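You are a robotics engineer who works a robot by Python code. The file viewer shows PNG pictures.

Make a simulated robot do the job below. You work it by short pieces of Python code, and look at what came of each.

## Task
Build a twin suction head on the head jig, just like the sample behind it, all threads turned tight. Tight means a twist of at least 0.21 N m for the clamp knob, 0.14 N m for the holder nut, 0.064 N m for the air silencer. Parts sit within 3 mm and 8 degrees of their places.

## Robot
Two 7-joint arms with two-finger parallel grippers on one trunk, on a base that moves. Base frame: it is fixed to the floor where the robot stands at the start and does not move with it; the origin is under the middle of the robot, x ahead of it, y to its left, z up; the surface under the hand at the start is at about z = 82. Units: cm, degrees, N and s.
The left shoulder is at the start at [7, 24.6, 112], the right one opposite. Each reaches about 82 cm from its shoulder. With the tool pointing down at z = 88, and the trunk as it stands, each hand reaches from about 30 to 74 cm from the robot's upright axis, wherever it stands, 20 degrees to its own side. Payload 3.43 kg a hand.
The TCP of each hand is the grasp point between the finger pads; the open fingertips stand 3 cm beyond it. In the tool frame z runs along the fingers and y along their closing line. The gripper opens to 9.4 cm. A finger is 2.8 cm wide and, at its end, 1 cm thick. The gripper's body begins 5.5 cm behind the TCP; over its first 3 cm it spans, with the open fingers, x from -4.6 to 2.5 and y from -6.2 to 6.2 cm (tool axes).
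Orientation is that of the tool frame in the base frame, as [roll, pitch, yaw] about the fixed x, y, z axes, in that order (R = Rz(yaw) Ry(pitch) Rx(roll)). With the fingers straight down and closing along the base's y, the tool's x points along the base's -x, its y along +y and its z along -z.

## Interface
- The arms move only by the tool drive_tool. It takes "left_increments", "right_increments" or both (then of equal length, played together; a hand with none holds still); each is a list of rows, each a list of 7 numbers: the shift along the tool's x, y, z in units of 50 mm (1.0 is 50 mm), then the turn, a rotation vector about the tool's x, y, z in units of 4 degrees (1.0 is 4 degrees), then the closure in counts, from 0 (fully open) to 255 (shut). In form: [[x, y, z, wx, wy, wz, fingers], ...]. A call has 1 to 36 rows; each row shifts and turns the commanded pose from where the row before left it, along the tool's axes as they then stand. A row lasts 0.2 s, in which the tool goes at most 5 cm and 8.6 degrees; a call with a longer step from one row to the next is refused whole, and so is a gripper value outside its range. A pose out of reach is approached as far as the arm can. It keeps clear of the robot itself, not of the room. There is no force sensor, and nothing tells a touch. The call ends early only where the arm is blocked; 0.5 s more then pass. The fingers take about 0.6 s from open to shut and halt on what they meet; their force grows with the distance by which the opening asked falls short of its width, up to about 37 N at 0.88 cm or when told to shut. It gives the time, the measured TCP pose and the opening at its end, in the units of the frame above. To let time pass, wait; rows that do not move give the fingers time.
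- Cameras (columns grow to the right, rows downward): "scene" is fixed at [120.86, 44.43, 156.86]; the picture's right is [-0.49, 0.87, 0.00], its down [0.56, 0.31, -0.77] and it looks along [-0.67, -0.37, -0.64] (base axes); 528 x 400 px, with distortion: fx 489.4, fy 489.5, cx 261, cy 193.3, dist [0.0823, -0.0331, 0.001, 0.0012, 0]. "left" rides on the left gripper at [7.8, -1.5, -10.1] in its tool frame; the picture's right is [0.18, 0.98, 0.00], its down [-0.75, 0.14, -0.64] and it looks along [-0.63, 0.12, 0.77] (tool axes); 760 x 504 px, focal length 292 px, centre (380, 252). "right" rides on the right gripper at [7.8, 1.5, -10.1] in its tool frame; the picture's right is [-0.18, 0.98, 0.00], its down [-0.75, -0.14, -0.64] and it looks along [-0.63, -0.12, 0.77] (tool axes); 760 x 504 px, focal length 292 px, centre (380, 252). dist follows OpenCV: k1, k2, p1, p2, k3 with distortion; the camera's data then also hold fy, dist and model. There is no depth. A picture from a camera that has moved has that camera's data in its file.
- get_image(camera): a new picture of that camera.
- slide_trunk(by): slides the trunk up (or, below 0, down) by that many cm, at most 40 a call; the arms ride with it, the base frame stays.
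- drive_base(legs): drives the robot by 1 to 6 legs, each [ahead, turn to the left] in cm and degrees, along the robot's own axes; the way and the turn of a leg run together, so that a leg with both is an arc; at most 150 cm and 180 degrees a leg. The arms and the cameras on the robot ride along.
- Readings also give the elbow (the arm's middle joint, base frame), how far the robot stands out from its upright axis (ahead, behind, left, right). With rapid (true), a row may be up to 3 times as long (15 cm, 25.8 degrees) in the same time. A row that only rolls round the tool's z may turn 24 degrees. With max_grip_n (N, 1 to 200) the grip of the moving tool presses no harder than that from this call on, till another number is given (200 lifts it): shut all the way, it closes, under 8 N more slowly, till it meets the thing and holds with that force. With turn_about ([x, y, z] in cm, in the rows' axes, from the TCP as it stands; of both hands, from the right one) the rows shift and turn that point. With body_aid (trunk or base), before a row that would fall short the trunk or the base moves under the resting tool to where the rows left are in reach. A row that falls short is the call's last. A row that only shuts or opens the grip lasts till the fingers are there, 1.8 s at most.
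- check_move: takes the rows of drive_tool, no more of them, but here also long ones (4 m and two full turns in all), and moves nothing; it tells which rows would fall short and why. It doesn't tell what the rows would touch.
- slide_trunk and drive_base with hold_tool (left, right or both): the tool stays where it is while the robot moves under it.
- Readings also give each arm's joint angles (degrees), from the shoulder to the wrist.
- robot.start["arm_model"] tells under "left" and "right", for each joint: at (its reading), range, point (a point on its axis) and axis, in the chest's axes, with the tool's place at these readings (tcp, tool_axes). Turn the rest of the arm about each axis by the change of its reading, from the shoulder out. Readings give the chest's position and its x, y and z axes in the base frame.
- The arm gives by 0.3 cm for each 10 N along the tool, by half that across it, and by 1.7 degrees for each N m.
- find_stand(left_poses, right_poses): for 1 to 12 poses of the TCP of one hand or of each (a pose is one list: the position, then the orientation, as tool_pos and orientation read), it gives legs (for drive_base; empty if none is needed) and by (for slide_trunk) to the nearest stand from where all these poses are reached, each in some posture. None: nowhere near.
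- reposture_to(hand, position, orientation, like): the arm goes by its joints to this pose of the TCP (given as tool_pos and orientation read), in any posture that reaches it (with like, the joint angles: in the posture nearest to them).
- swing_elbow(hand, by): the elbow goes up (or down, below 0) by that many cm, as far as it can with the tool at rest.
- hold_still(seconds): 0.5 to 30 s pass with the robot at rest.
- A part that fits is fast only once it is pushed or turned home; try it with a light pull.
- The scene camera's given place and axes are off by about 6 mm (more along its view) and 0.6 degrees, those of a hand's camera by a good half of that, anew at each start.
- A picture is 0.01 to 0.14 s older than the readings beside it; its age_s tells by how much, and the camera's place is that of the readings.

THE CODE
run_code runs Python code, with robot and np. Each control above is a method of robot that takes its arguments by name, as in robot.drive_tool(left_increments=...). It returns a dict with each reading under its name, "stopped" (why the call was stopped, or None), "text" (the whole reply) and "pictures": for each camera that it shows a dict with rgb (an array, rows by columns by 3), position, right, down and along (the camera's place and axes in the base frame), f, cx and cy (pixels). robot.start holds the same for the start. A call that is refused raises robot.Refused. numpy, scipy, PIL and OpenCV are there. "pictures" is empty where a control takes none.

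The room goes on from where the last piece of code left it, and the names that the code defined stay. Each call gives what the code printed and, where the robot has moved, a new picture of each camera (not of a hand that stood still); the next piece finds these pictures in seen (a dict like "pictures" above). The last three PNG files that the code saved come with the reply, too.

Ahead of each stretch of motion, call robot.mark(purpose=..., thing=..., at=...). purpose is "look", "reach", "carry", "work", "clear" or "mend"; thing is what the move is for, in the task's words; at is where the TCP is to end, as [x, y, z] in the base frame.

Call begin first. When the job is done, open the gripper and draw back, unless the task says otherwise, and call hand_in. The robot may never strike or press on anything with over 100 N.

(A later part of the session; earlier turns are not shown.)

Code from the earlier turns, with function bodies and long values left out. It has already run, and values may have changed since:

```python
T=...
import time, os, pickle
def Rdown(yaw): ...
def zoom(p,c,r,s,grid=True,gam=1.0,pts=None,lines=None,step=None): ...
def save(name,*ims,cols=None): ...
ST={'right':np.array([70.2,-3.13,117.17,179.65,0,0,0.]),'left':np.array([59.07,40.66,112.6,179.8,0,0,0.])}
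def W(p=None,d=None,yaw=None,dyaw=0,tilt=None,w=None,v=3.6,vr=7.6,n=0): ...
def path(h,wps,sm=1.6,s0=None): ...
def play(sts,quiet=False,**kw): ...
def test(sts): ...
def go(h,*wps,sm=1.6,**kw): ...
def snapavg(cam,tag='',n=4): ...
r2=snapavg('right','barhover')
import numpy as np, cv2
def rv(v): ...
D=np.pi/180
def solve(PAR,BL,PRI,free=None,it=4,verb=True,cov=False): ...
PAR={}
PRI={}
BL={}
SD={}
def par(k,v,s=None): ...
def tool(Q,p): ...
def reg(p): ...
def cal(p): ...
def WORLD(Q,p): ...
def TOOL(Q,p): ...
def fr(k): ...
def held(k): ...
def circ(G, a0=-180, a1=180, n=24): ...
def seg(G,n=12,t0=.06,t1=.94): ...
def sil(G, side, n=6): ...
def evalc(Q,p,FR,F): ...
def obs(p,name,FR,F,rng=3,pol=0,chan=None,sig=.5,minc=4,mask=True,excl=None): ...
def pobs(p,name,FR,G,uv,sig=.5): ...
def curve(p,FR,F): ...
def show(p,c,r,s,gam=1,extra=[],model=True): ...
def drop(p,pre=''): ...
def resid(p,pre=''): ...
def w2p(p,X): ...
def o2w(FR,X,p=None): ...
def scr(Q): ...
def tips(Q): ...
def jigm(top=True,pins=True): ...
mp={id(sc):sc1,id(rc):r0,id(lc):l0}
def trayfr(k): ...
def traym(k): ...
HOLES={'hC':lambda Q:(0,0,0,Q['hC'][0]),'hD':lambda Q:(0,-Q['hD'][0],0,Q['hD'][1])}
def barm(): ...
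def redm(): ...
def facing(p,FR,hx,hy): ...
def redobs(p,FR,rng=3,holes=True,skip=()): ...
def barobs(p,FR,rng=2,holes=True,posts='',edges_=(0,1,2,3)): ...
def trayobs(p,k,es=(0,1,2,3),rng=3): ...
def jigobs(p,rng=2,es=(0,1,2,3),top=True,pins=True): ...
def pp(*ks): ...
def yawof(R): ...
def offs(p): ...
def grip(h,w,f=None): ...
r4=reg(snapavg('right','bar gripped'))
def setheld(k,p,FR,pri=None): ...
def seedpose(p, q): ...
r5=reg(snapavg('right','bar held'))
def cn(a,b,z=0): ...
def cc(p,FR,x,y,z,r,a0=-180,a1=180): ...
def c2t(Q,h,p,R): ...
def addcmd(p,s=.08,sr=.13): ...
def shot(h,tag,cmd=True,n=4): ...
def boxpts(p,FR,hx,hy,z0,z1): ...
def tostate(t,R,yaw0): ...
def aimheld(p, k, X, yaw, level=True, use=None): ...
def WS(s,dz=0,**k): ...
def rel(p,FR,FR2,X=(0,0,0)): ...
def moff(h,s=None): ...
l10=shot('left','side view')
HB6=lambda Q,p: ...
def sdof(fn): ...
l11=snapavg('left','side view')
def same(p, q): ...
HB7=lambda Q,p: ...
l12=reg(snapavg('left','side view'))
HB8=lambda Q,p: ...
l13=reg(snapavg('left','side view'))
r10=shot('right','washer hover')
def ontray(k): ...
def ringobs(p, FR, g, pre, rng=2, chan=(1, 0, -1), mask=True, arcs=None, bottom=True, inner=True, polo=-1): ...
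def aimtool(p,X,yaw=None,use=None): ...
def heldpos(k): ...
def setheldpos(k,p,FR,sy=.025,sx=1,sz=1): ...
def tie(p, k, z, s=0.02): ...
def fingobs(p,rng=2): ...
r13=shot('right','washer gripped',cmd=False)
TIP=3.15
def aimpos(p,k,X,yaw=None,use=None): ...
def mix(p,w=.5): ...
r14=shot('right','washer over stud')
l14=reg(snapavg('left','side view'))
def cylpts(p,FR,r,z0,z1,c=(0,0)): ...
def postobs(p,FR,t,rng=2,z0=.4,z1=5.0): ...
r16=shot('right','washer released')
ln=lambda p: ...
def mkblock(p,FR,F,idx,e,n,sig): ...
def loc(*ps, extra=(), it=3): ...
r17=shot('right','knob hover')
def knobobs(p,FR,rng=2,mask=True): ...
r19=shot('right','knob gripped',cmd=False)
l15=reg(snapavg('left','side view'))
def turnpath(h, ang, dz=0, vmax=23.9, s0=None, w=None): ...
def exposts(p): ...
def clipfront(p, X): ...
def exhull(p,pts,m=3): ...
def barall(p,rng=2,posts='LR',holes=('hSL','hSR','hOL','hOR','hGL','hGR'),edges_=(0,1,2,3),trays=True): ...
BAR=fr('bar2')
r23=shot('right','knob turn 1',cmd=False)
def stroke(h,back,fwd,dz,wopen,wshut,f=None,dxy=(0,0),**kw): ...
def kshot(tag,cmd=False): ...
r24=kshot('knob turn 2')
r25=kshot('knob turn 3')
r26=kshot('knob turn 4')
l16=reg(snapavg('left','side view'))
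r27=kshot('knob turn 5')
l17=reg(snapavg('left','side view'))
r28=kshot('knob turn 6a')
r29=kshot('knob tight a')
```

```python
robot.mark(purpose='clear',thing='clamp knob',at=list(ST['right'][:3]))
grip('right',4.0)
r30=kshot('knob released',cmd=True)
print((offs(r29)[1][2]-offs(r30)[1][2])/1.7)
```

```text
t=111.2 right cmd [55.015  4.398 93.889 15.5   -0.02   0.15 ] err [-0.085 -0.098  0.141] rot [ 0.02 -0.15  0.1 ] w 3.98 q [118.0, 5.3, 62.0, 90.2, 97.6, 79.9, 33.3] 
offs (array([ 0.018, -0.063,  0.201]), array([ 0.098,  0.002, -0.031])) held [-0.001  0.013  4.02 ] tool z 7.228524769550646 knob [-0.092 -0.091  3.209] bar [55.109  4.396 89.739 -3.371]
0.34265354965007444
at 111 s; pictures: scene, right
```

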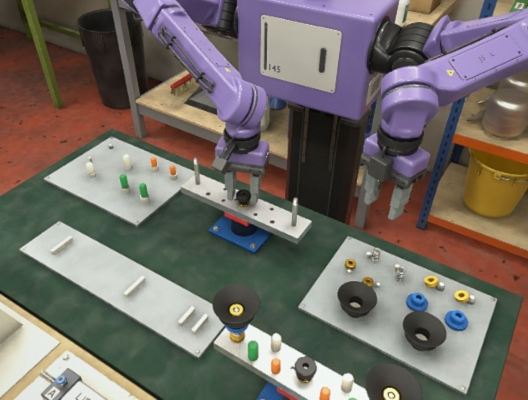

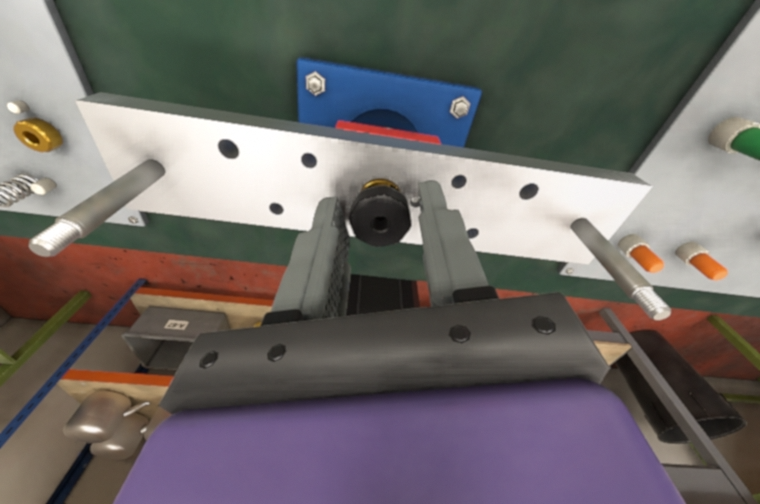

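```python
for p in(r23,r24,r25,r26,r27,r28,r29,r30): drop(p,'knI')
for p in(l11,l12,l13,l14,l15,l16,l17):
    a,b='p%d'%p['id'],'p%d'%l10['id']; BL[(p['id'],'cmd')]=(lambda Q,a=a,b=b:(Q[a]-Q[b])/0.04,0)
    if p in(l11,l12,l13) if 0 else p['id']<=l13['id']: trayobs(p,'trayL',rng=2)
for p in(l14,l15,l16,l17): BL.pop((p['id'],'cmd'))
PRI['bar2'][0][2]=PAR['bar2'][2]; PRI['bar2'][1][:]=[.2,.2,.2,2,.1,.1]
t0=time.time(); SD.update(solve(PAR,BL,PRI)); print(time.time()-t0)
pp('mright','mleft','cright','bar1','bar2','jig','tz')
par('Ps1',[51.0,-31.4]); par('Ps2',[57.6,-36.8])
ims=[zoom(r13,(420,135),45,7),zoom(r19,(431,132),45,7),zoom(r5,(225,255),30,10),zoom(r13,(672,150),80,4),zoom(r5,(103,138),40,8),zoom(r28,(660,300),110,3)]
save('a.png',*ims,cols=3)
```

```text
solve n 497 res 7568 rms 0.32 last step 0.0032
14.678927183151245
mright [ 0.402 -0.036 -0.068  0.146 -0.091 -0.111] +- [0.013 0.008 0.027 0.024 0.03  0.033]
mleft [-0.037  0.156  0.11   0.18  -0.021 -0.028] +- [0.015 0.009 0.027 0.03  0.043 0.033]
cright [ 0.077 -0.029  0.108  0.123 -0.083  0.066] +- [0.029 0.03  0.031 0.042 0.048 0.043]
bar1 [55.147  4.374 89.724 -3.381 -0.037  0.029] +- [0.013 0.013 0.032 0.039 0.036 0.055]
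bar2 [55.11   4.381 89.73  -3.362 -0.008  0.059] +- [0.012 0.013 0.031 0.041 0.035 0.061]
jig [55.141  4.41  86.833 -3.347] +- [0.012 0.012 0.034 0.04 ]
tz [82.63] +- [0.031]
at 111 s; pictures: a.png
```

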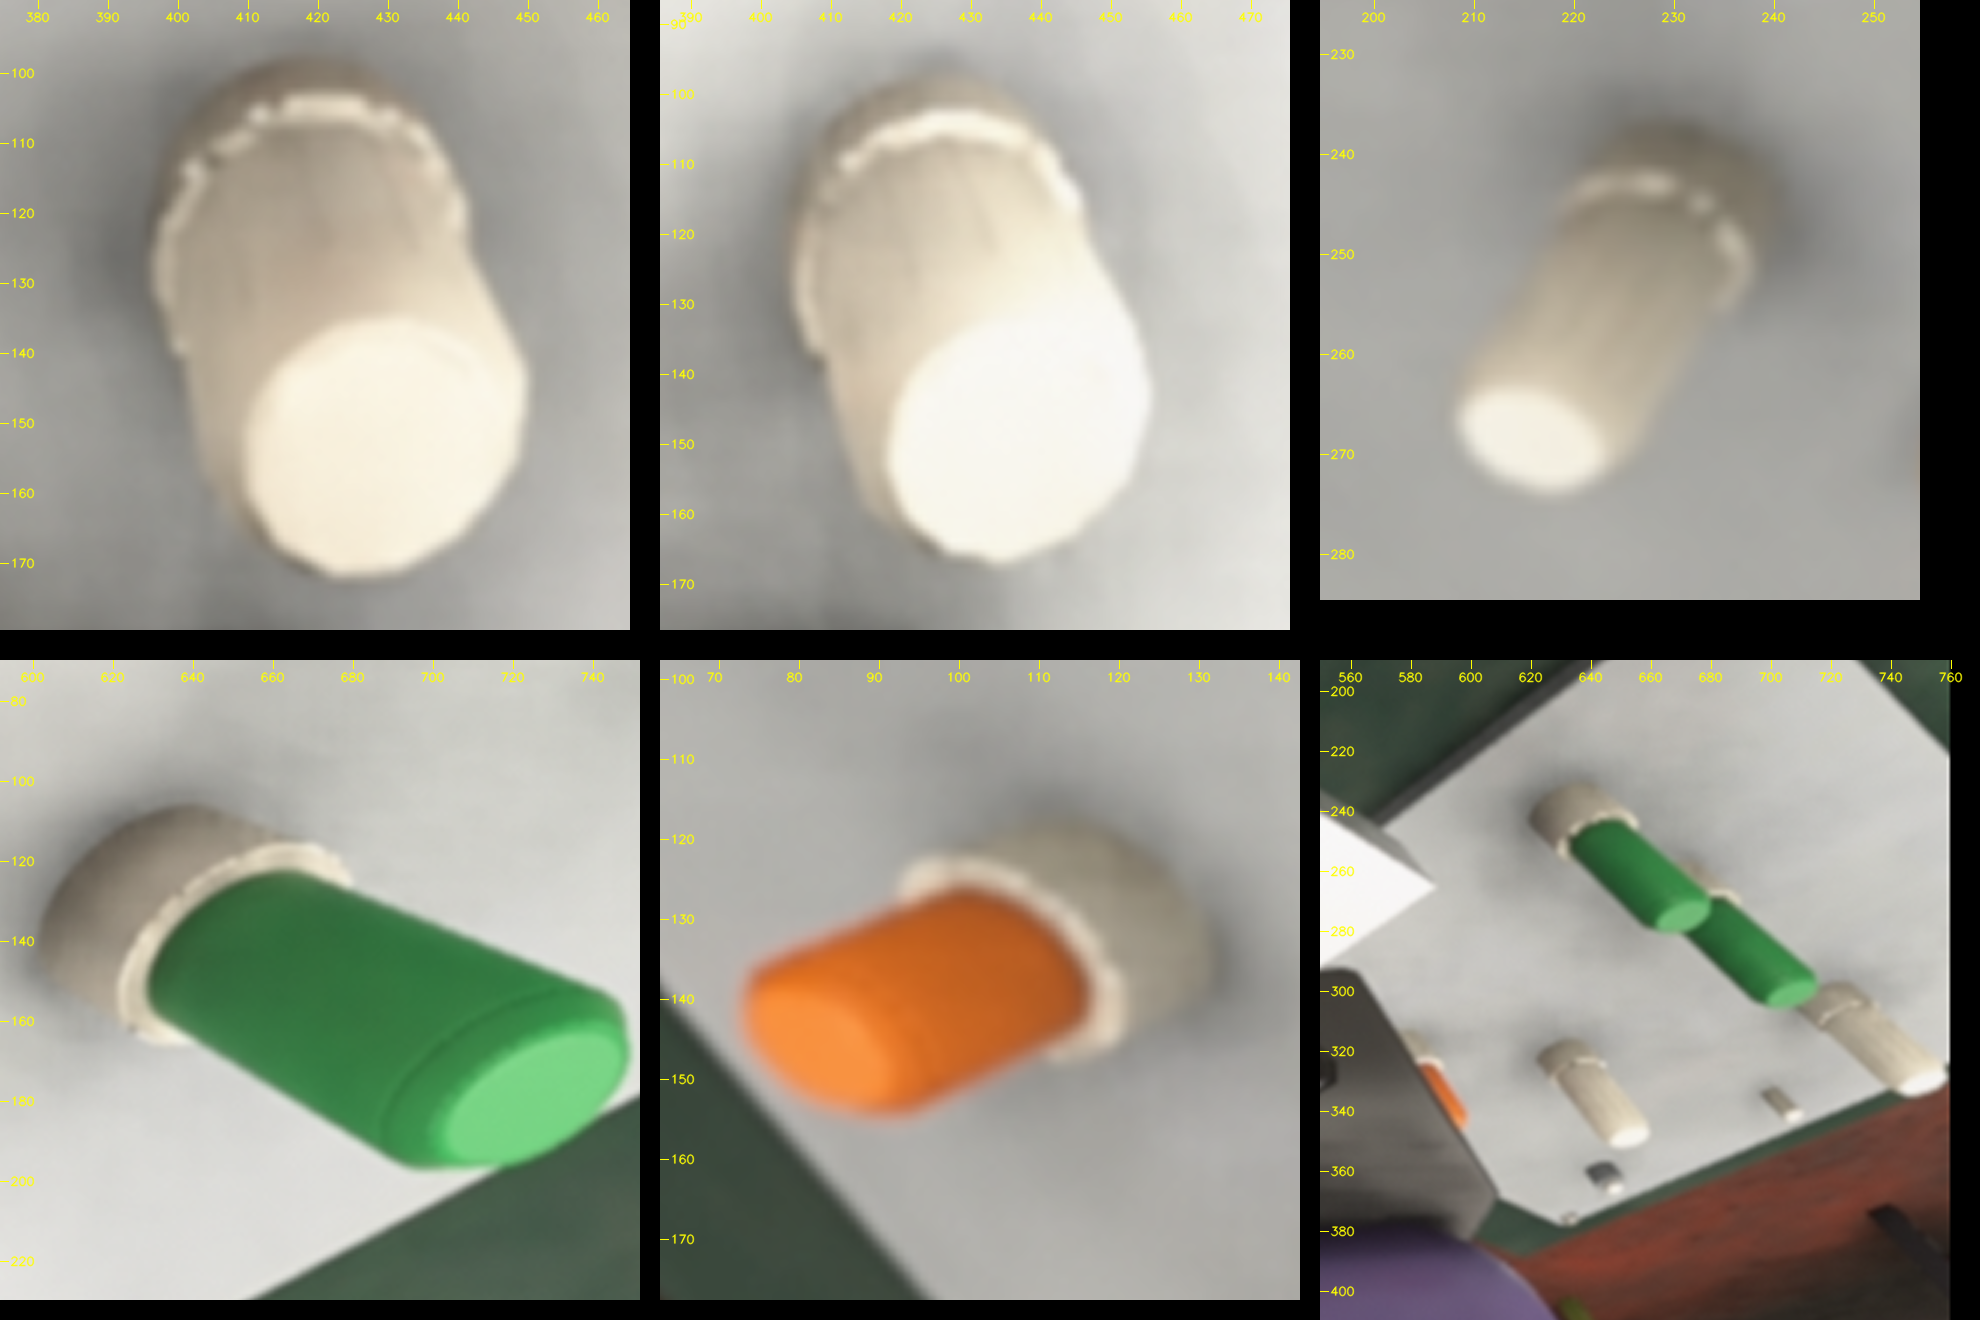

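```python
# G: [body r, socket height, head length, top face r, chamfer height]
par('Gs',[.8,1.1,2.8,.68,.2],[.1,.3,.4,.1,.05]); par('Gg',[.75,1.5,3.3,.58,.2],[.1,.3,.4,.1,.05]); par('Go',[.65,1.2,2.3,.5,.2],[.1,.3,.4,.1,.05])
def pinfr(k,g): return lambda Q,p:(np.r_[Q[k][:2],Q['tz'][0]+Q[g][1]],rv(np.r_[Q[k][2:4],0]*D))
PIN={}
for k,g,xy in(('Ps1','Gs',[51.0,-31.35]),('Ps2','Gs',[57.6,-36.8]),('Pg1','Gg',PAR['w_gr1'][:2]),('Pg2','Gg',PAR['w_gr2'][:2]),('Po1','Go',PAR['w_or1'][:2]),('Po2','Go',PAR['w_or2'][:2])):
    par(k,np.r_[xy,0,0],[9,9,.7,.7]); PIN[k]=(pinfr(k,g),g)
def toppt(p,k,uv,s=.6):
    FR,g=PIN[k]; pobs(p,'top'+k,FR,lambda Q:(0,0,Q[g][2]),uv,s)
for k,n_ in(('Ps1','wh1'),('Ps2','wh2'),('Pg1','gr1'),('Pg2','gr2'),('Po1','or1'),('Po2','or2')):
    for p,uv in T[n_]: toppt(mp[id(p)],k,uv,.8); drop(mp[id(p)],'pt'+n_)
toppt(r13,'Ps1',(428.5,153.3)); toppt(r5,'Ps1',(215.7,268.5)); toppt(r28,'Ps1',(652.3,348)); toppt(r19,'Ps2',(436.5,148.7)); toppt(r28,'Ps2',(750,329.5),1)
toppt(r13,'Pg2',(724.7,179.3)); toppt(r28,'Pg1',(670.5,274.5)); toppt(r28,'Pg2',(706.5,300)); toppt(r5,'Po1',(82.7,145))
CH={'Gs':None,'Gg':(-.5,1,-.5),'Go':(1,0,-1)}
def pinobs(p,FR,g,pre,rng=2,mask=True,sides=(1,-1),top=True,base=False,z0=.5):
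    ch=CH[g]
    for sd in sides: obs(p,pre+'S%d'%sd,FR,sil(lambda Q:(0,0,z0,Q[g][2]-.45,Q[g][0]),sd,8),rng,pol=-1 if ch else 0,chan=ch,mask=mask,sig=.6)
    if top: obs(p,pre+'T',FR,circ(lambda Q:(0,0,Q[g][2],Q[g][3]),*((-80,80,14) if top is True else top)),rng,pol=-1,mask=mask,sig=.6,minc=2.5)
    if base: obs(p,pre+'B',FR,circ(lambda Q:(0,0,0,Q[g][0]),-70,70,12),rng,pol=-1 if ch else 1,chan=ch,mask=mask,sig=.6,minc=2.5)
ex=list(PIN)+['Gs','Gg','Go']
loc(extra=ex); pp(*ex)
views={'Ps1':[r10,r13,r5],'Ps2':[r17,r19],'Pg1':[r2,r4,r5,r14,r16],'Pg2':[r10,r13,r5,r16],'Po1':[r2,r5,r14,r30],'Po2':[r2,r4,r5,r30]}
for rg in(3,2,1.5):
    for k,ps in views.items():
        for p in ps: pinobs(p,*PIN[k],k,rg,mask=False,base=k[1]!='s' or rg<2)
    loc(extra=ex)
pp(*ex)
ims=[show(p,w2p(p,o2w(PIN[k][0],[0,0,1.2])),R_,s_) for p,k,R_,s_ in((r13,'Ps1',45,6),(r19,'Ps2',45,6),(r5,'Ps1',27,10),(r10,'Pg2',68,4),(r5,'Po1',34,8),(r5,'Pg1',34,8))]
save('a.png',*ims,cols=3)
```

```text
Ps1 [ 51.012 -31.378   0.      0.   ] +- [0.039 0.039 0.7   0.7  ]
Ps2 [ 57.721 -36.794  -0.      0.   ] +- [0.041 0.041 0.7   0.7  ]
Pg1 [ 58.722 -19.83    0.      0.   ] +- [0.056 0.082 0.7   0.7  ]
Pg2 [ 58.375 -25.804   0.      0.   ] +- [0.054 0.044 0.7   0.7  ]
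Po1 [ 48.632 -19.237  -0.     -0.   ] +- [0.076 0.043 0.7   0.7  ]
Po2 [ 48.309 -25.265   0.     -0.   ] +- [0.081 0.11  0.7   0.7  ]
Gs [0.8   1.072 2.751 0.68  0.2  ] +- [0.1   0.24  0.241 0.1   0.05 ]
Gg [0.75  1.506 3.311 0.58  0.2  ] +- [0.1   0.24  0.241 0.1   0.05 ]
Go [0.65  1.206 2.312 0.5   0.2  ] +- [0.1   0.242 0.245 0.1   0.05 ]
Ps1 [ 50.993 -31.426  -0.325   0.222] +- [0.009 0.008 0.222 0.233]
Ps2 [ 57.679 -36.832  -0.172   0.227] +- [0.01  0.009 0.265 0.265]
Pg1 [ 58.695 -19.859   0.124   0.652] +- [0.01  0.01  0.238 0.238]
Pg2 [ 58.325 -25.876  -0.357   0.694] +- [0.009 0.007 0.156 0.204]
Po1 [ 48.727 -19.262   0.62    0.294] +- [0.01  0.01  0.37  0.381]
Po2 [ 48.351 -25.252   0.273   0.783] +- [0.016 0.014 0.45  0.476]
Gs [0.792 1.126 2.697 0.598 0.2  ] +- [0.004 0.024 0.031 0.008 0.05 ]
Gg [0.771 1.651 3.216 0.584 0.2  ] +- [0.003 0.008 0.012 0.008 0.05 ]
Go [0.678 1.575 2.156 0.498 0.2  ] +- [0.004 0.008 0.016 0.014 0.05 ]
at 111 s; pictures: a.png
```

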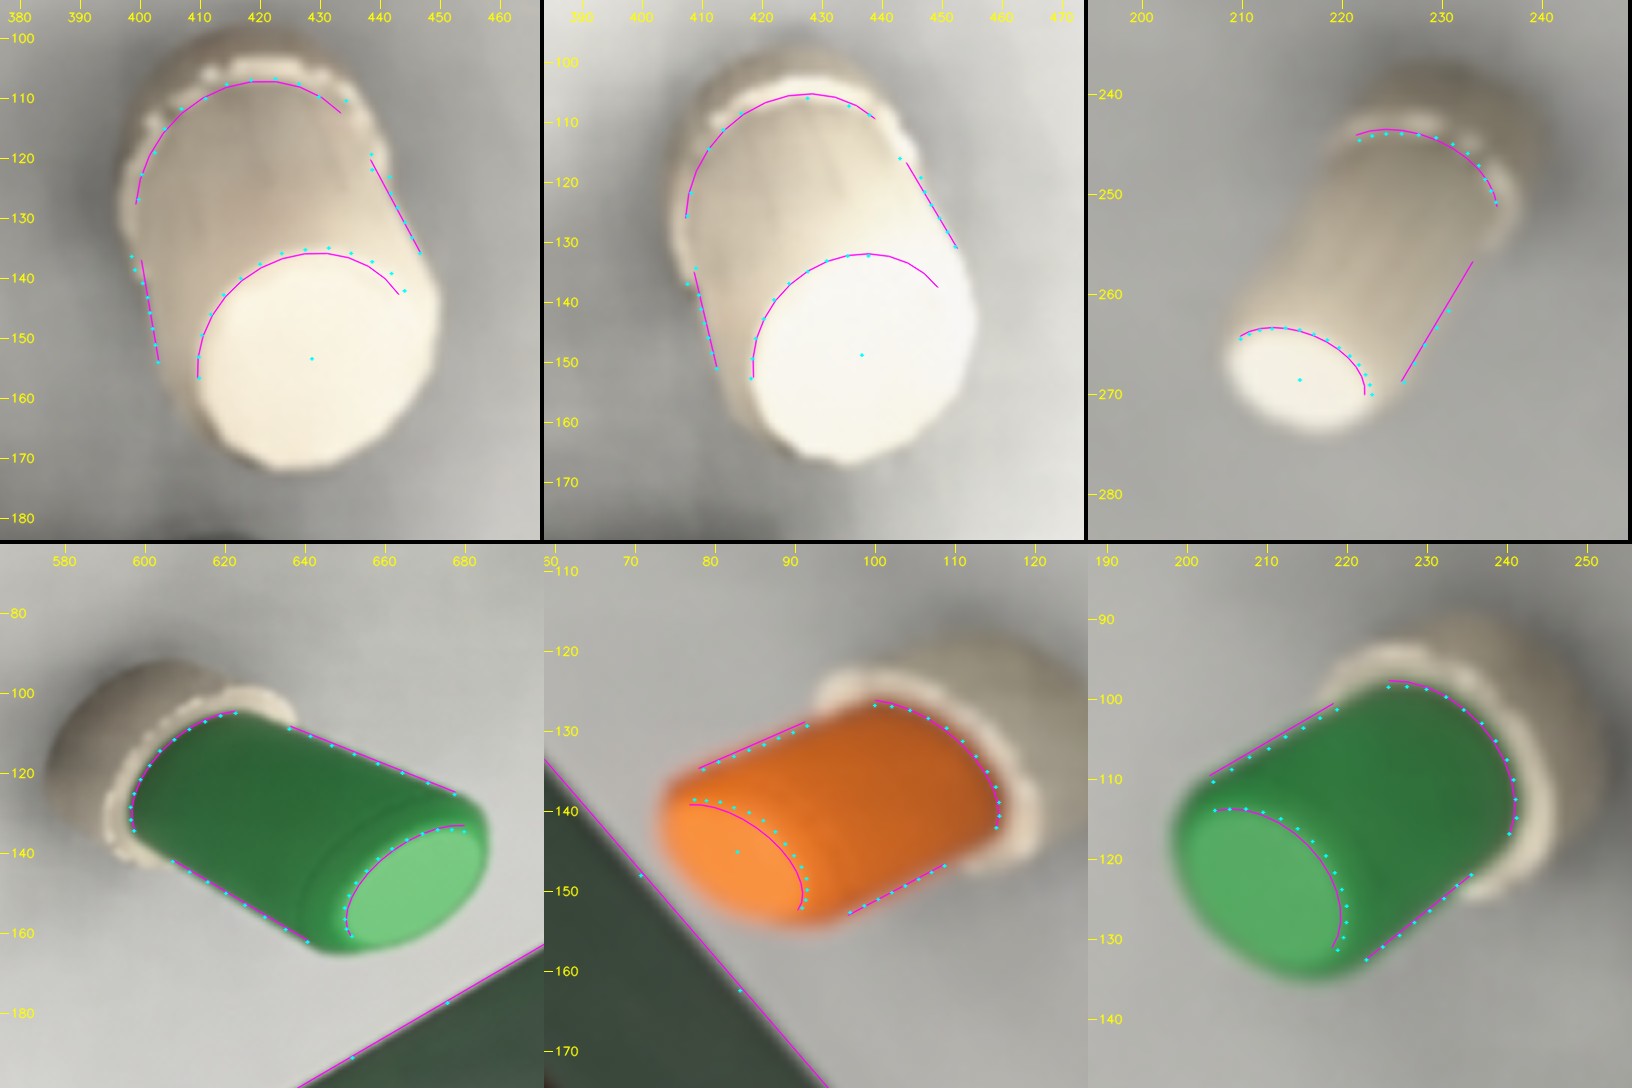

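```python
OT=(np.array([.08,-.05,.02]),np.array([.05,-.03,.15]))
def aim0(h,X,yaw,use): 
    o,a=use; return tostate(np.array(X)-o,rv(-a*D)@Rdown(yaw),yaw)
X=o2w(PIN['Ps1'][0],[0,0,1.6]); X[2]=PAR['tz'][0]+PAR['Gs'][1]+0.8+TIP
s=aim0('right',X,125,OT)
pr=path('right',[W(d=[0,0,7.3],v=3,dyaw=8),W(p=[53.5,-13,101],yaw=68,tilt=[0,0],w=2.9),W(p=s[:3]+[0,0,7],yaw=120),WS(s,3,v=2),WS(s,1,v=1.2),WS(s,v=.7)])
print(len(pr),test({'right':pr}))
robot.mark(purpose='reach',thing='air silencer',at=list(X))
play({'right':pr})
r31=shot('right','sil1 pre')
for rg in(4,2): trayobs(r31,'trayR',rng=rg); loc(r31)
def intool(p,FR,X=(0,0,0)): t,R=tool(PAR,p); return R.T@(o2w(FR,X,p)-t)
print(offs(r31),intool(r31,PIN['Ps1'][0]))
pinobs(r31,*PIN['Ps1'],'Ps1',2,mask=False,top=(-180,180,24),base=True); loc(r31,extra=['Ps1','Gs']); print(offs(r31),intool(r31,PIN['Ps1'][0])); pp('Ps1','Gs')
save('a.png',show(r31,(381,215),45,7))
```

```text
22 every row is in reach
t=115.9 right cmd [ 50.92  -31.367  87.685 124.85   -0.05    0.03 ] err [ 0.19  -0.023  0.135] rot [0.07 0.11 0.15] w 2.88 q [135.3, 68.2, 30.9, 121.8, 72.1, 81.3, -104.1] 
(array([ 0.075, -0.009,  0.176]), array([0.09 , 0.111, 0.074])) [-0.049 -0.023  4.106]
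(array([ 0.088, -0.015,  0.187]), array([0.091, 0.163, 0.072])) [-0.036 -0.026  4.13 ]
Ps1 [ 50.992 -31.425  -0.259   0.123] +- [0.007 0.007 0.207 0.192]
Gs [0.791 1.112 2.691 0.588 0.2  ] +- [0.003 0.02  0.025 0.005 0.05 ]
at 116 s; pictures: scene, right, a.png
```

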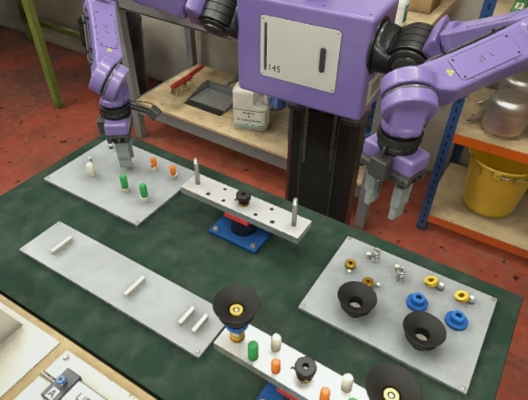

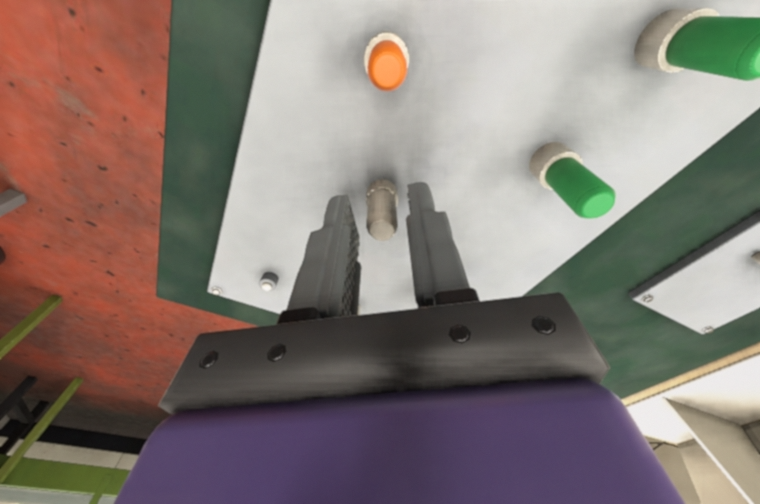

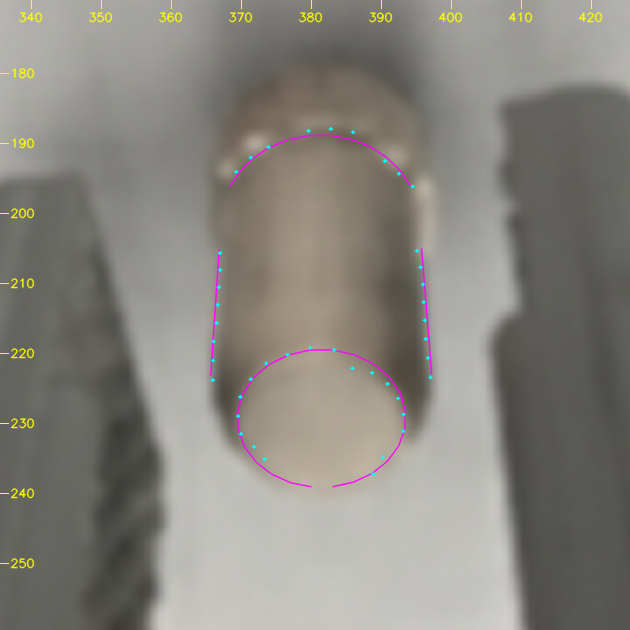

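```python
grip('right',0.6,f=15)
r32=shot('right','sil1 gripped',cmd=False)
for rg in(3,2): trayobs(r32,'trayR',rng=rg); pinobs(r32,*PIN['Pg2'],'Pg2',rg,base=True); loc(r32)
v=intool(r32,PIN['Ps1'][0]); print(offs(r32),v)
v[1]=-0.015; par('Hs1',v,[.03,.02,.03]); HS1=heldpos('Hs1')
def holeX(k,z=0): return o2w(BAR,np.r_[HOLES[k](PAR)[:2],z])
OJ=(np.array([.06,-.01,.10]),np.array([.06,-.12,.05]))
X=holeX('hSR',1.0+0.45); s=aimpos(r32,'Hs1',X,205,use=OJ); print(X,s)
pr=path('right',[W(d=[0,0,1.6],v=1.0),W(d=[0,0,4],v=3),W(p=[52.5,-15,102.5],yaw=170),W(p=s[:3]*[1,1,0]+[0,-1.5,102.5],yaw=196),WS(s,2.5),WS(s,1.2,v=1.2),WS(s,v=.55)])
print(len(pr),test({'right':pr}))
robot.mark(purpose='carry',thing='air silencer',at=list(s[:3]))
play({'right':pr})
r33=shot('right','sil1 over hole'); l18=shot('left','side view',cmd=False)
def exknob(p): exhull(p,cylpts(p,BAR,1.7,0,2.7))
exhull(r33,cylpts(r33,HS1,.85,-1,2.7)); exknob(r33)
for rg in(4,2): barall(r33,rg); loc(r33)
print(offs(r33),rel(r33,HS1,BAR)[0])
ln=lambda p,FR:[cc(p,FR,0,0,0,.79),cc(p,FR,0,0,2.69,.59),cc(p,FR,0,0,-1,.4)]
F33=lambda Q,p:HS1(Q,r33)
save('a.png',zoom(r33,(381,205),45,7,lines=ln(r33,HS1)),zoom(l18,(60,190),(60,45),7,lines=ln(l18,F33)))
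```

```text
t=117.5 right cmd [ 50.92  -31.367  87.685 124.85   -0.05    0.03 ] err [ 0.19  -0.043  0.085] rot [ 0.16  0.17 -0.05] w 1.48 q [135.3, 68.2, 30.8, 121.8, 72.0, 81.3, -104.1] 
(array([ 0.093, -0.026,  0.149]), array([0.115, 0.224, 0.008])) [-0.028 -0.022  4.093]
[53.168 -1.415 91.183] [ 53.076  -1.404  95.176 204.95   -0.06    0.12 ]
19 every row is in reach
t=121.7 right cmd [ 53.076  -1.404  95.176 204.95   -0.06    0.12 ] err [ 0.014 -0.046  0.054] rot [-0.16 -0.11  0.05] w 1.48 q [121.9, 16.9, 61.4, 103.2, 94.8, 80.3, -155.2] 
(array([-0.  , -0.09,  0.2 ]), array([-0.115, -0.176,  0.104])) [-1.651 -5.996  1.55 ]
at 122 s; pictures: scene, right, a.png
```

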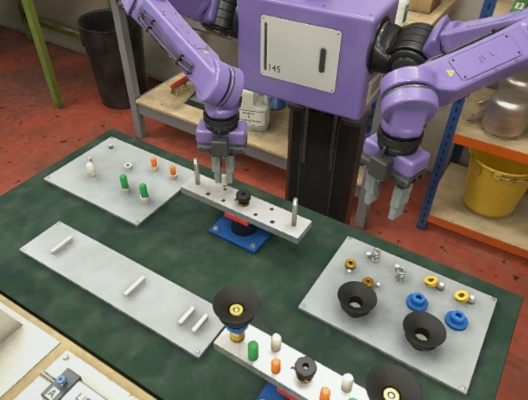

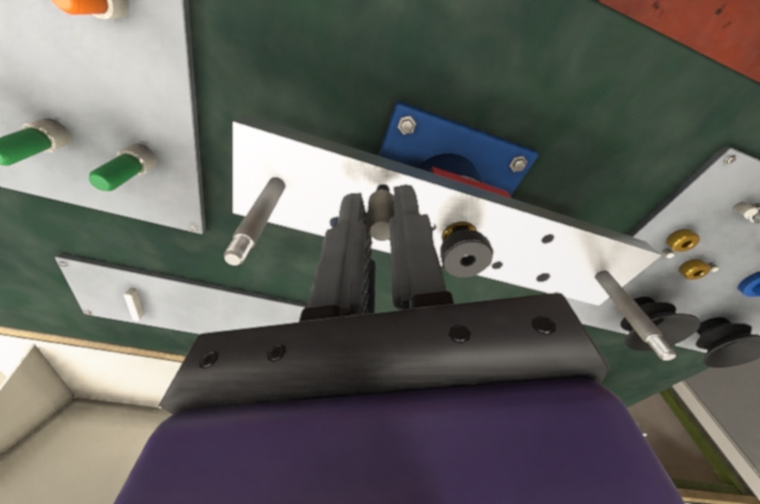

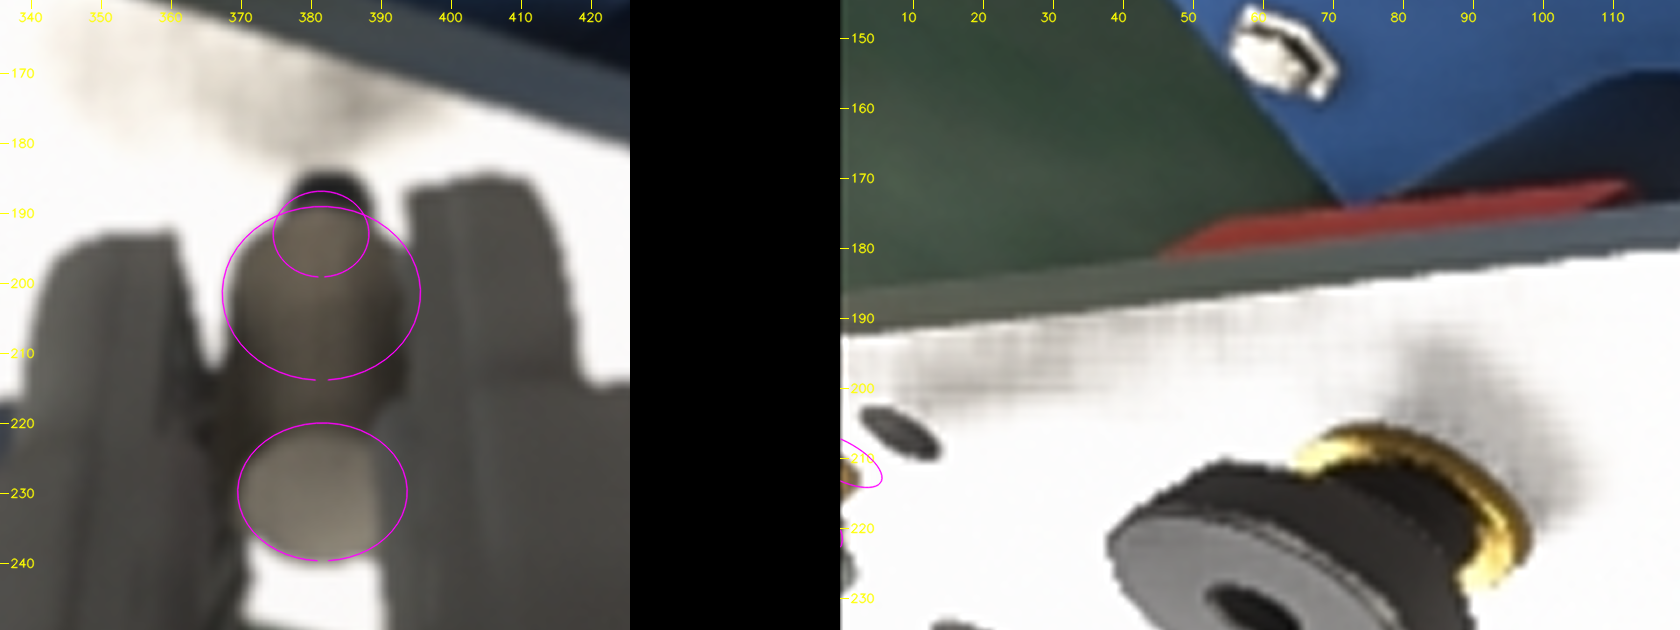

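```python
OJ=(np.array([.045,-.035,.13]),np.array([.02,-.12,.05]))
s=aimpos(r33,'Hs1',holeX('hSR',0.62),use=OJ); print(s)
robot.mark(purpose='work',thing='air silencer',at=list(s[:3]))
go('right',WS(s,0.55,v=.4,n=1),WS(s,v=0.3),sm=1)
DONE=[]
def sshot(tag,FR,cmd=False,h='right',r=.85,z=(-1,2.7)):
    p=shot(h,tag,cmd=cmd); exhull(p,cylpts(p,FR,r,*z)); exknob(p)
    for k,rr,hh in DONE: exhull(p,cylpts(p,BAR,rr,0,hh,HOLES[k](PAR)[:2]))
    for rg in(4,2): barall(p,rg); loc(p)
    o,a=offs(p); print(tag,'offs',o,a,'part in bar frame',rel(p,FR,BAR)[0]); return p
r34=sshot('sil1 in hole',HS1)
save('a.png',zoom(r34,(381,205),45,7,lines=ln(r34,HS1),gam=.7))
```

```text
[ 53.09   -1.379  94.316 204.95   -0.02    0.12 ]
t=122.9 right cmd [ 53.09   -1.379  94.316 204.95   -0.02    0.12 ] err [ 0.02  -0.041  0.234] rot [-0.16 -0.2   0.05] w 1.48 q [121.0, 16.4, 61.1, 103.1, 94.2, 79.4, -154.4] 
sil1 in hole offs [-0.014  0.024  0.235] [-0.165 -0.221  0.055] part in bar frame [-1.654 -5.858  0.725]
at 123 s; pictures: scene, right, a.png
```

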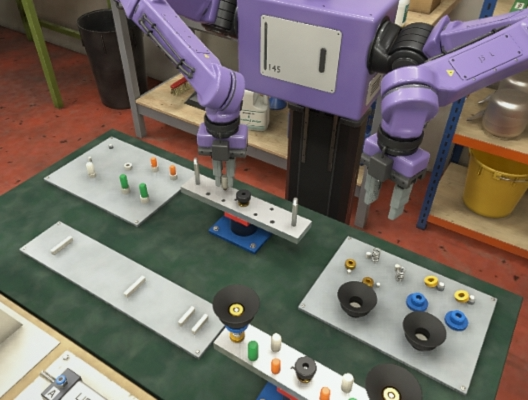

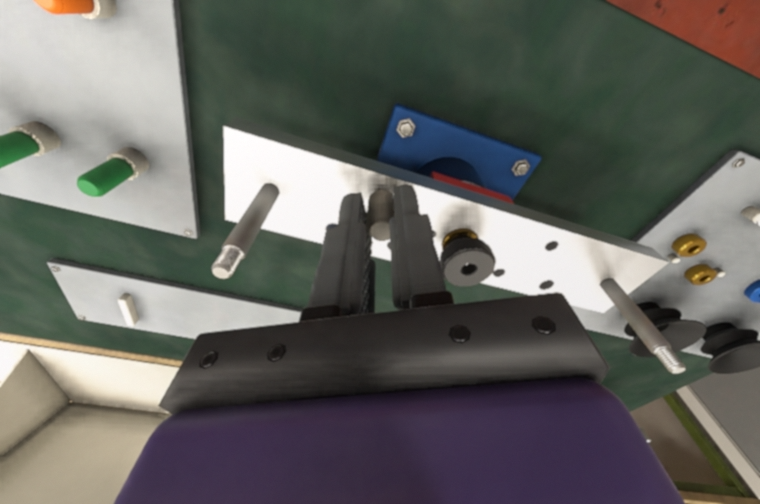

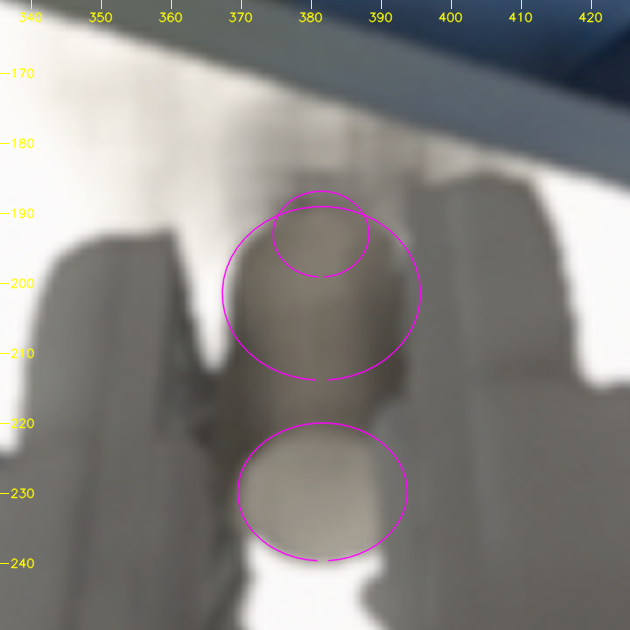

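```python
go('right',W(d=[0.04,-0.01,-0.27],v=.3),sm=1)
r35=sshot('sil1 in hole 2',HS1)
save('a.png',zoom(r35,(381,205),45,7,lines=ln(r35,HS1),gam=.7))
```

```text
t=123.8 right cmd [ 53.13   -1.389  94.046 204.95   -0.02    0.12 ] err [-0.03  -0.011  0.284] rot [-0.16 -0.2   0.05] w 1.48 q [120.7, 16.4, 60.9, 103.0, 94.1, 79.1, -154.2] 
sil1 in hole 2 offs [-0.008  0.021  0.228] [-0.18  -0.226  0.059] part in bar frame [-1.607 -5.868  0.448]
at 124 s; pictures: scene, a.png
```

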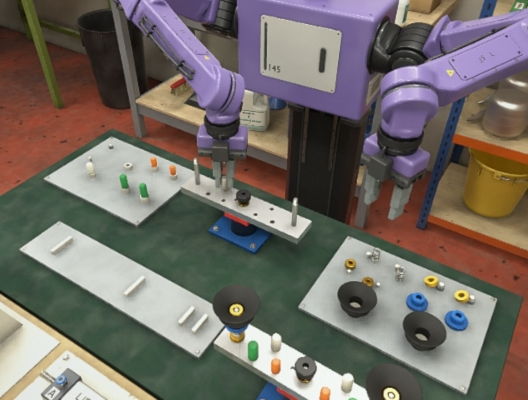

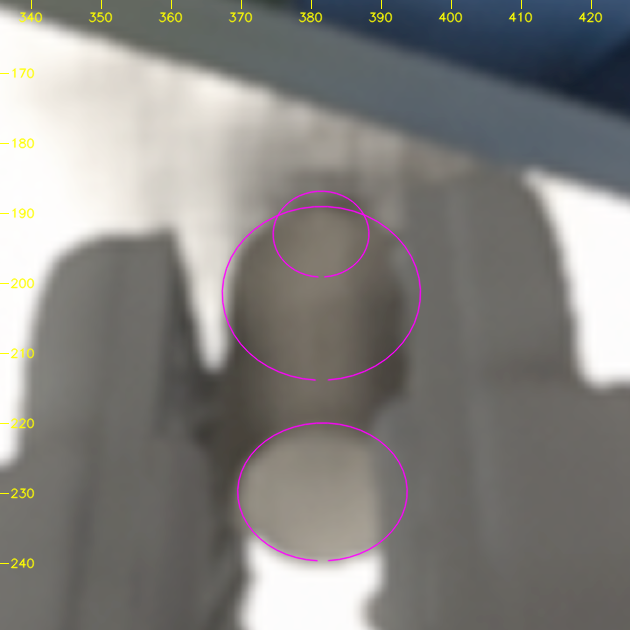

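```python
go('right',W(d=[0,-0.02,-0.2],v=.3),sm=1)
r36=sshot('sil1 in hole 3',HS1)
save('a.png',zoom(r36,(381,205),45,7,lines=ln(r36,HS1),gam=.7))
```

```text
t=124.4 right cmd [ 53.13   -1.409  93.846 204.95   -0.02    0.12 ] err [0.1   0.019 0.244] rot [-0.29 -0.16  0.05] w 1.48 q [120.6, 16.3, 60.8, 102.9, 94.0, 79.0, -154.2] 
sil1 in hole 3 offs [0.001 0.006 0.308] [-0.21  -0.19   0.021] part in bar frame [-1.598 -5.905  0.328]
at 124 s; pictures: scene, a.png
```

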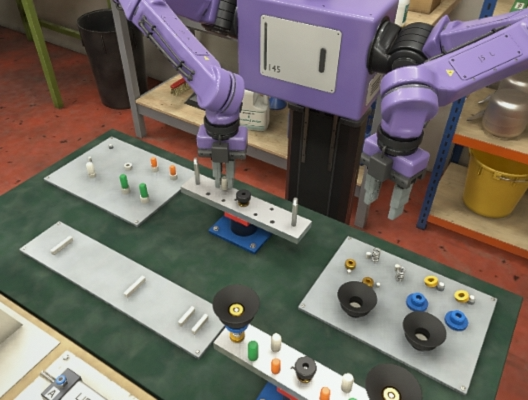

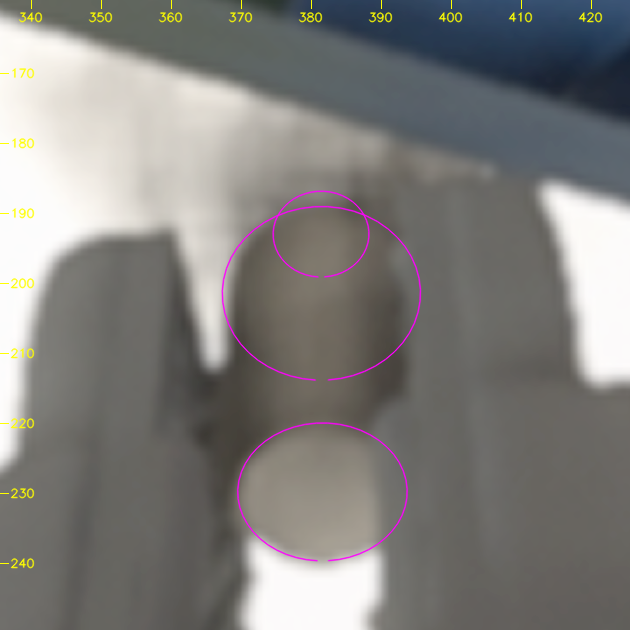

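```python
play({'right':turnpath('right',320,-0.11)})
r37=sshot('sil1 turn 1',HS1)
save('a.png',zoom(r37,(381,205),45,7,lines=ln(r37,HS1),gam=.7))
```

```text
t=128.1 right cmd [  53.13    -1.409   93.736 -115.05    -0.02     0.12 ] err [-0.    -0.011  0.294] rot [ 0.16 -0.3  -0.05] w 1.48 q [132.1, 8.5, 48.8, 103.2, 113.2, 65.9, 162.8] 
sil1 turn 1 offs [ 0.012 -0.027  0.302] [-0.047 -0.368 -0.119] part in bar frame [-1.582 -5.905  0.213]
at 128 s; pictures: scene, right, a.png
```

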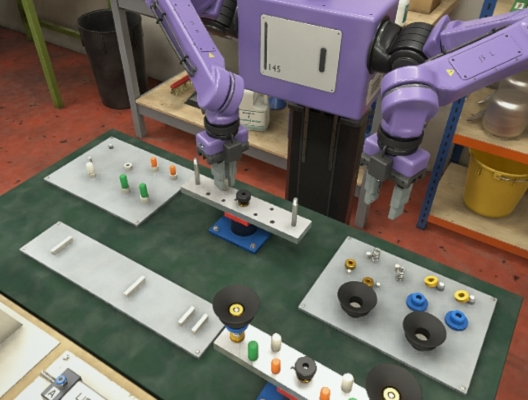

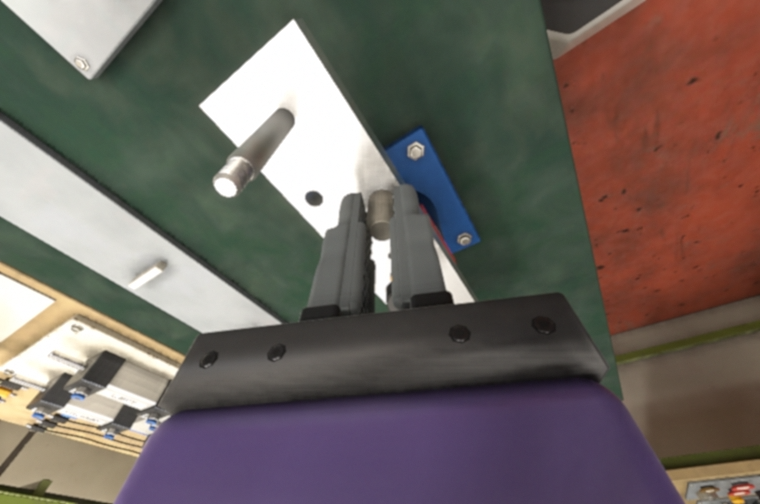

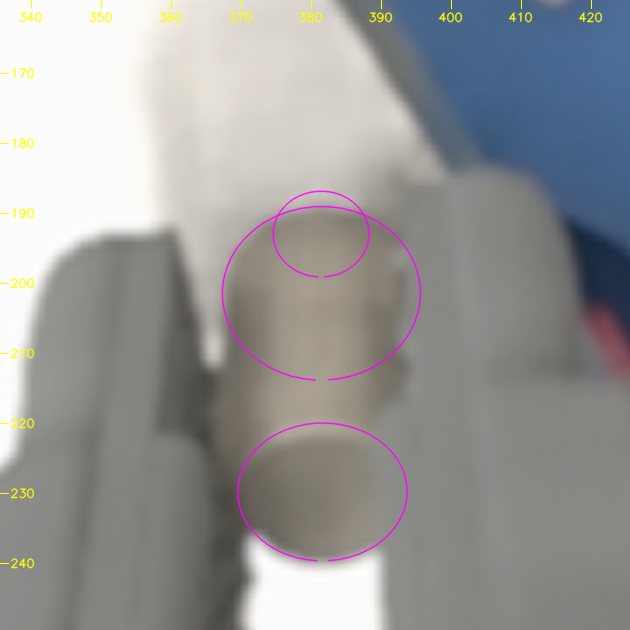

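```python
def silz(p,k0='hSR'):
    # height of the silencer's top, from its far rim, taking it on the hole's axis
    par('zs',[0.2]); FR=lambda Q,p:(BAR(Q,p)[0]+BAR(Q,p)[1]@np.r_[HOLES[k0](Q)[:2],Q['zs'][0]],np.eye(3))
    for rg in(3,2):
        obs(p,'silfar',FR,circ(lambda Q:(0,0,Q['Gs'][2],.59),150,210,8),rg,mask=False,sig=.5); obs(p,'silnear',FR,circ(lambda Q:(0,0,0,.79),-40,40,8),rg,mask=False,sig=.5)
        solve(PAR,{k:v for k,v in BL.items() if k[0]==p['id'] and k[1].startswith('sil')},PRI,free=lambda k:k=='zs',verb=False)
    im=show(p,(381,210),40,7,gam=.7); z=PAR['zs'][0]; drop(p,'sil'); return z,im
print(silz(r37)[0])
stroke('right',320,320,-0.08,2.4,0.6,f=15)
r38=sshot('sil1 turn 2',HS1); z,im=silz(r38); print(z); save('a.png',im)
```

```text
0.28593153322809484
t=136.2 right cmd [  53.13    -1.409   93.656 -115.05    -0.02     0.12 ] err [-0.03   0.099  0.124] rot [ 0.33 -0.16  0.05] w 1.47 q [131.0, 9.2, 49.5, 103.3, 111.9, 66.1, 163.2] 
sil1 turn 2 offs [0.062 0.047 0.121] [ 0.273 -0.153  0.022] part in bar frame [-1.552 -5.806 -0.049]
0.1953103981251301
at 136 s; pictures: scene, a.png
```

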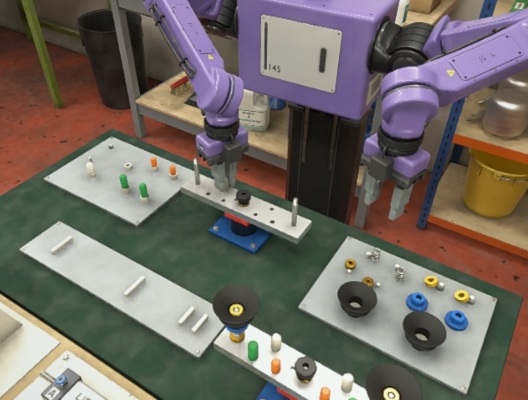

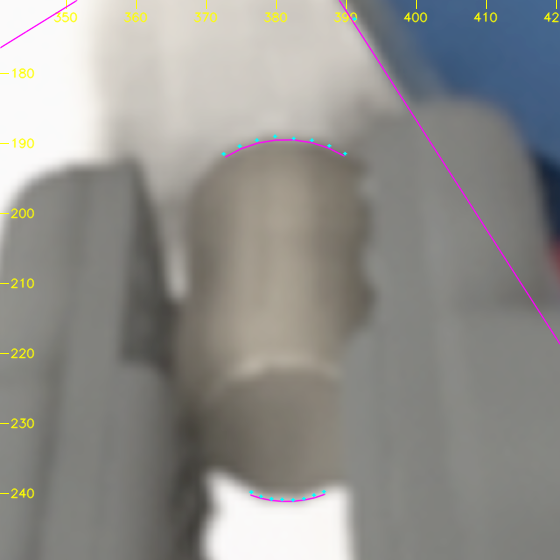

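```python
stroke('right',320,320,-0.06,2.4,0.6,f=15,dxy=(-0.02,-0.04))
r39=sshot('sil1 turn 3',HS1); z,im=silz(r39); print(z); save('a.png',im)
```

```text
t=144.9 right cmd [  53.11    -1.449   93.596 -115.05    -0.02     0.12 ] err [-0.03  -0.061  0.034] rot [-0.2  -0.13  0.25] w 1.47 q [130.6, 9.3, 49.8, 103.1, 111.0, 67.0, 163.2] 
sil1 turn 3 offs [ 0.024 -0.035  0.053] [-0.221 -0.084  0.161] part in bar frame [-1.606 -5.966 -0.177]
0.09618950815978405
at 145 s; pictures: scene, a.png
```

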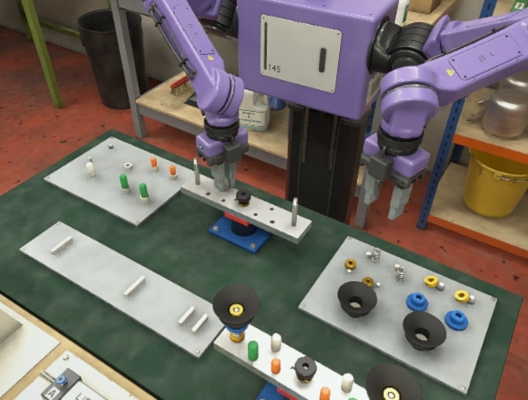

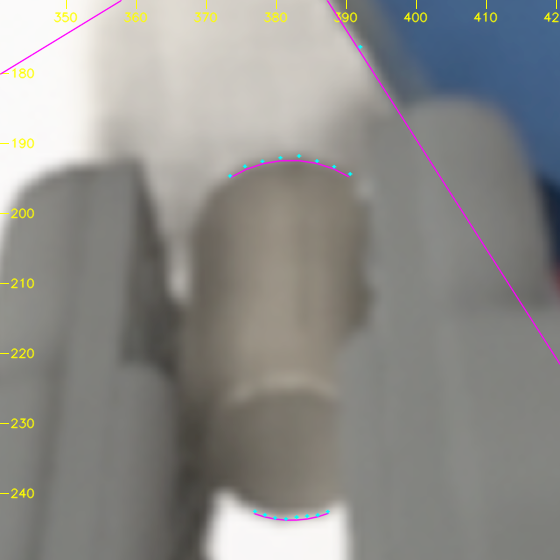

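```python
def spring(p,w,FR,h='right',**k):
    grip(h,w); q=sshot(p['tag']+' open',FR,cmd=True,h=h,**k); a=(offs(p)[1][2]-offs(q)[1][2]); print('spring-back',round(a,3),'deg ->',round(a/1.7,3),'N m'); return q
r40=spring(r39,2.4,HS1); z,im=silz(r40); print(z); save('a.png',im)
```

```text
t=146.1 right cmd [  53.11    -1.449   93.596 -115.05    -0.02     0.12 ] err [0.05  0.009 0.084] rot [-0.16 -0.04  0.25] w 2.4 q [130.6, 9.3, 49.9, 103.1, 111.0, 67.1, 163.1] 
sil1 turn 3 open offs [ 0.03  -0.027  0.158] [-0.204 -0.059  0.125] part in bar frame [-1.602 -5.957 -0.072]
spring-back 0.036 deg -> 0.021 N m
0.12215537949564227
at 146 s; pictures: scene, right, a.png
```

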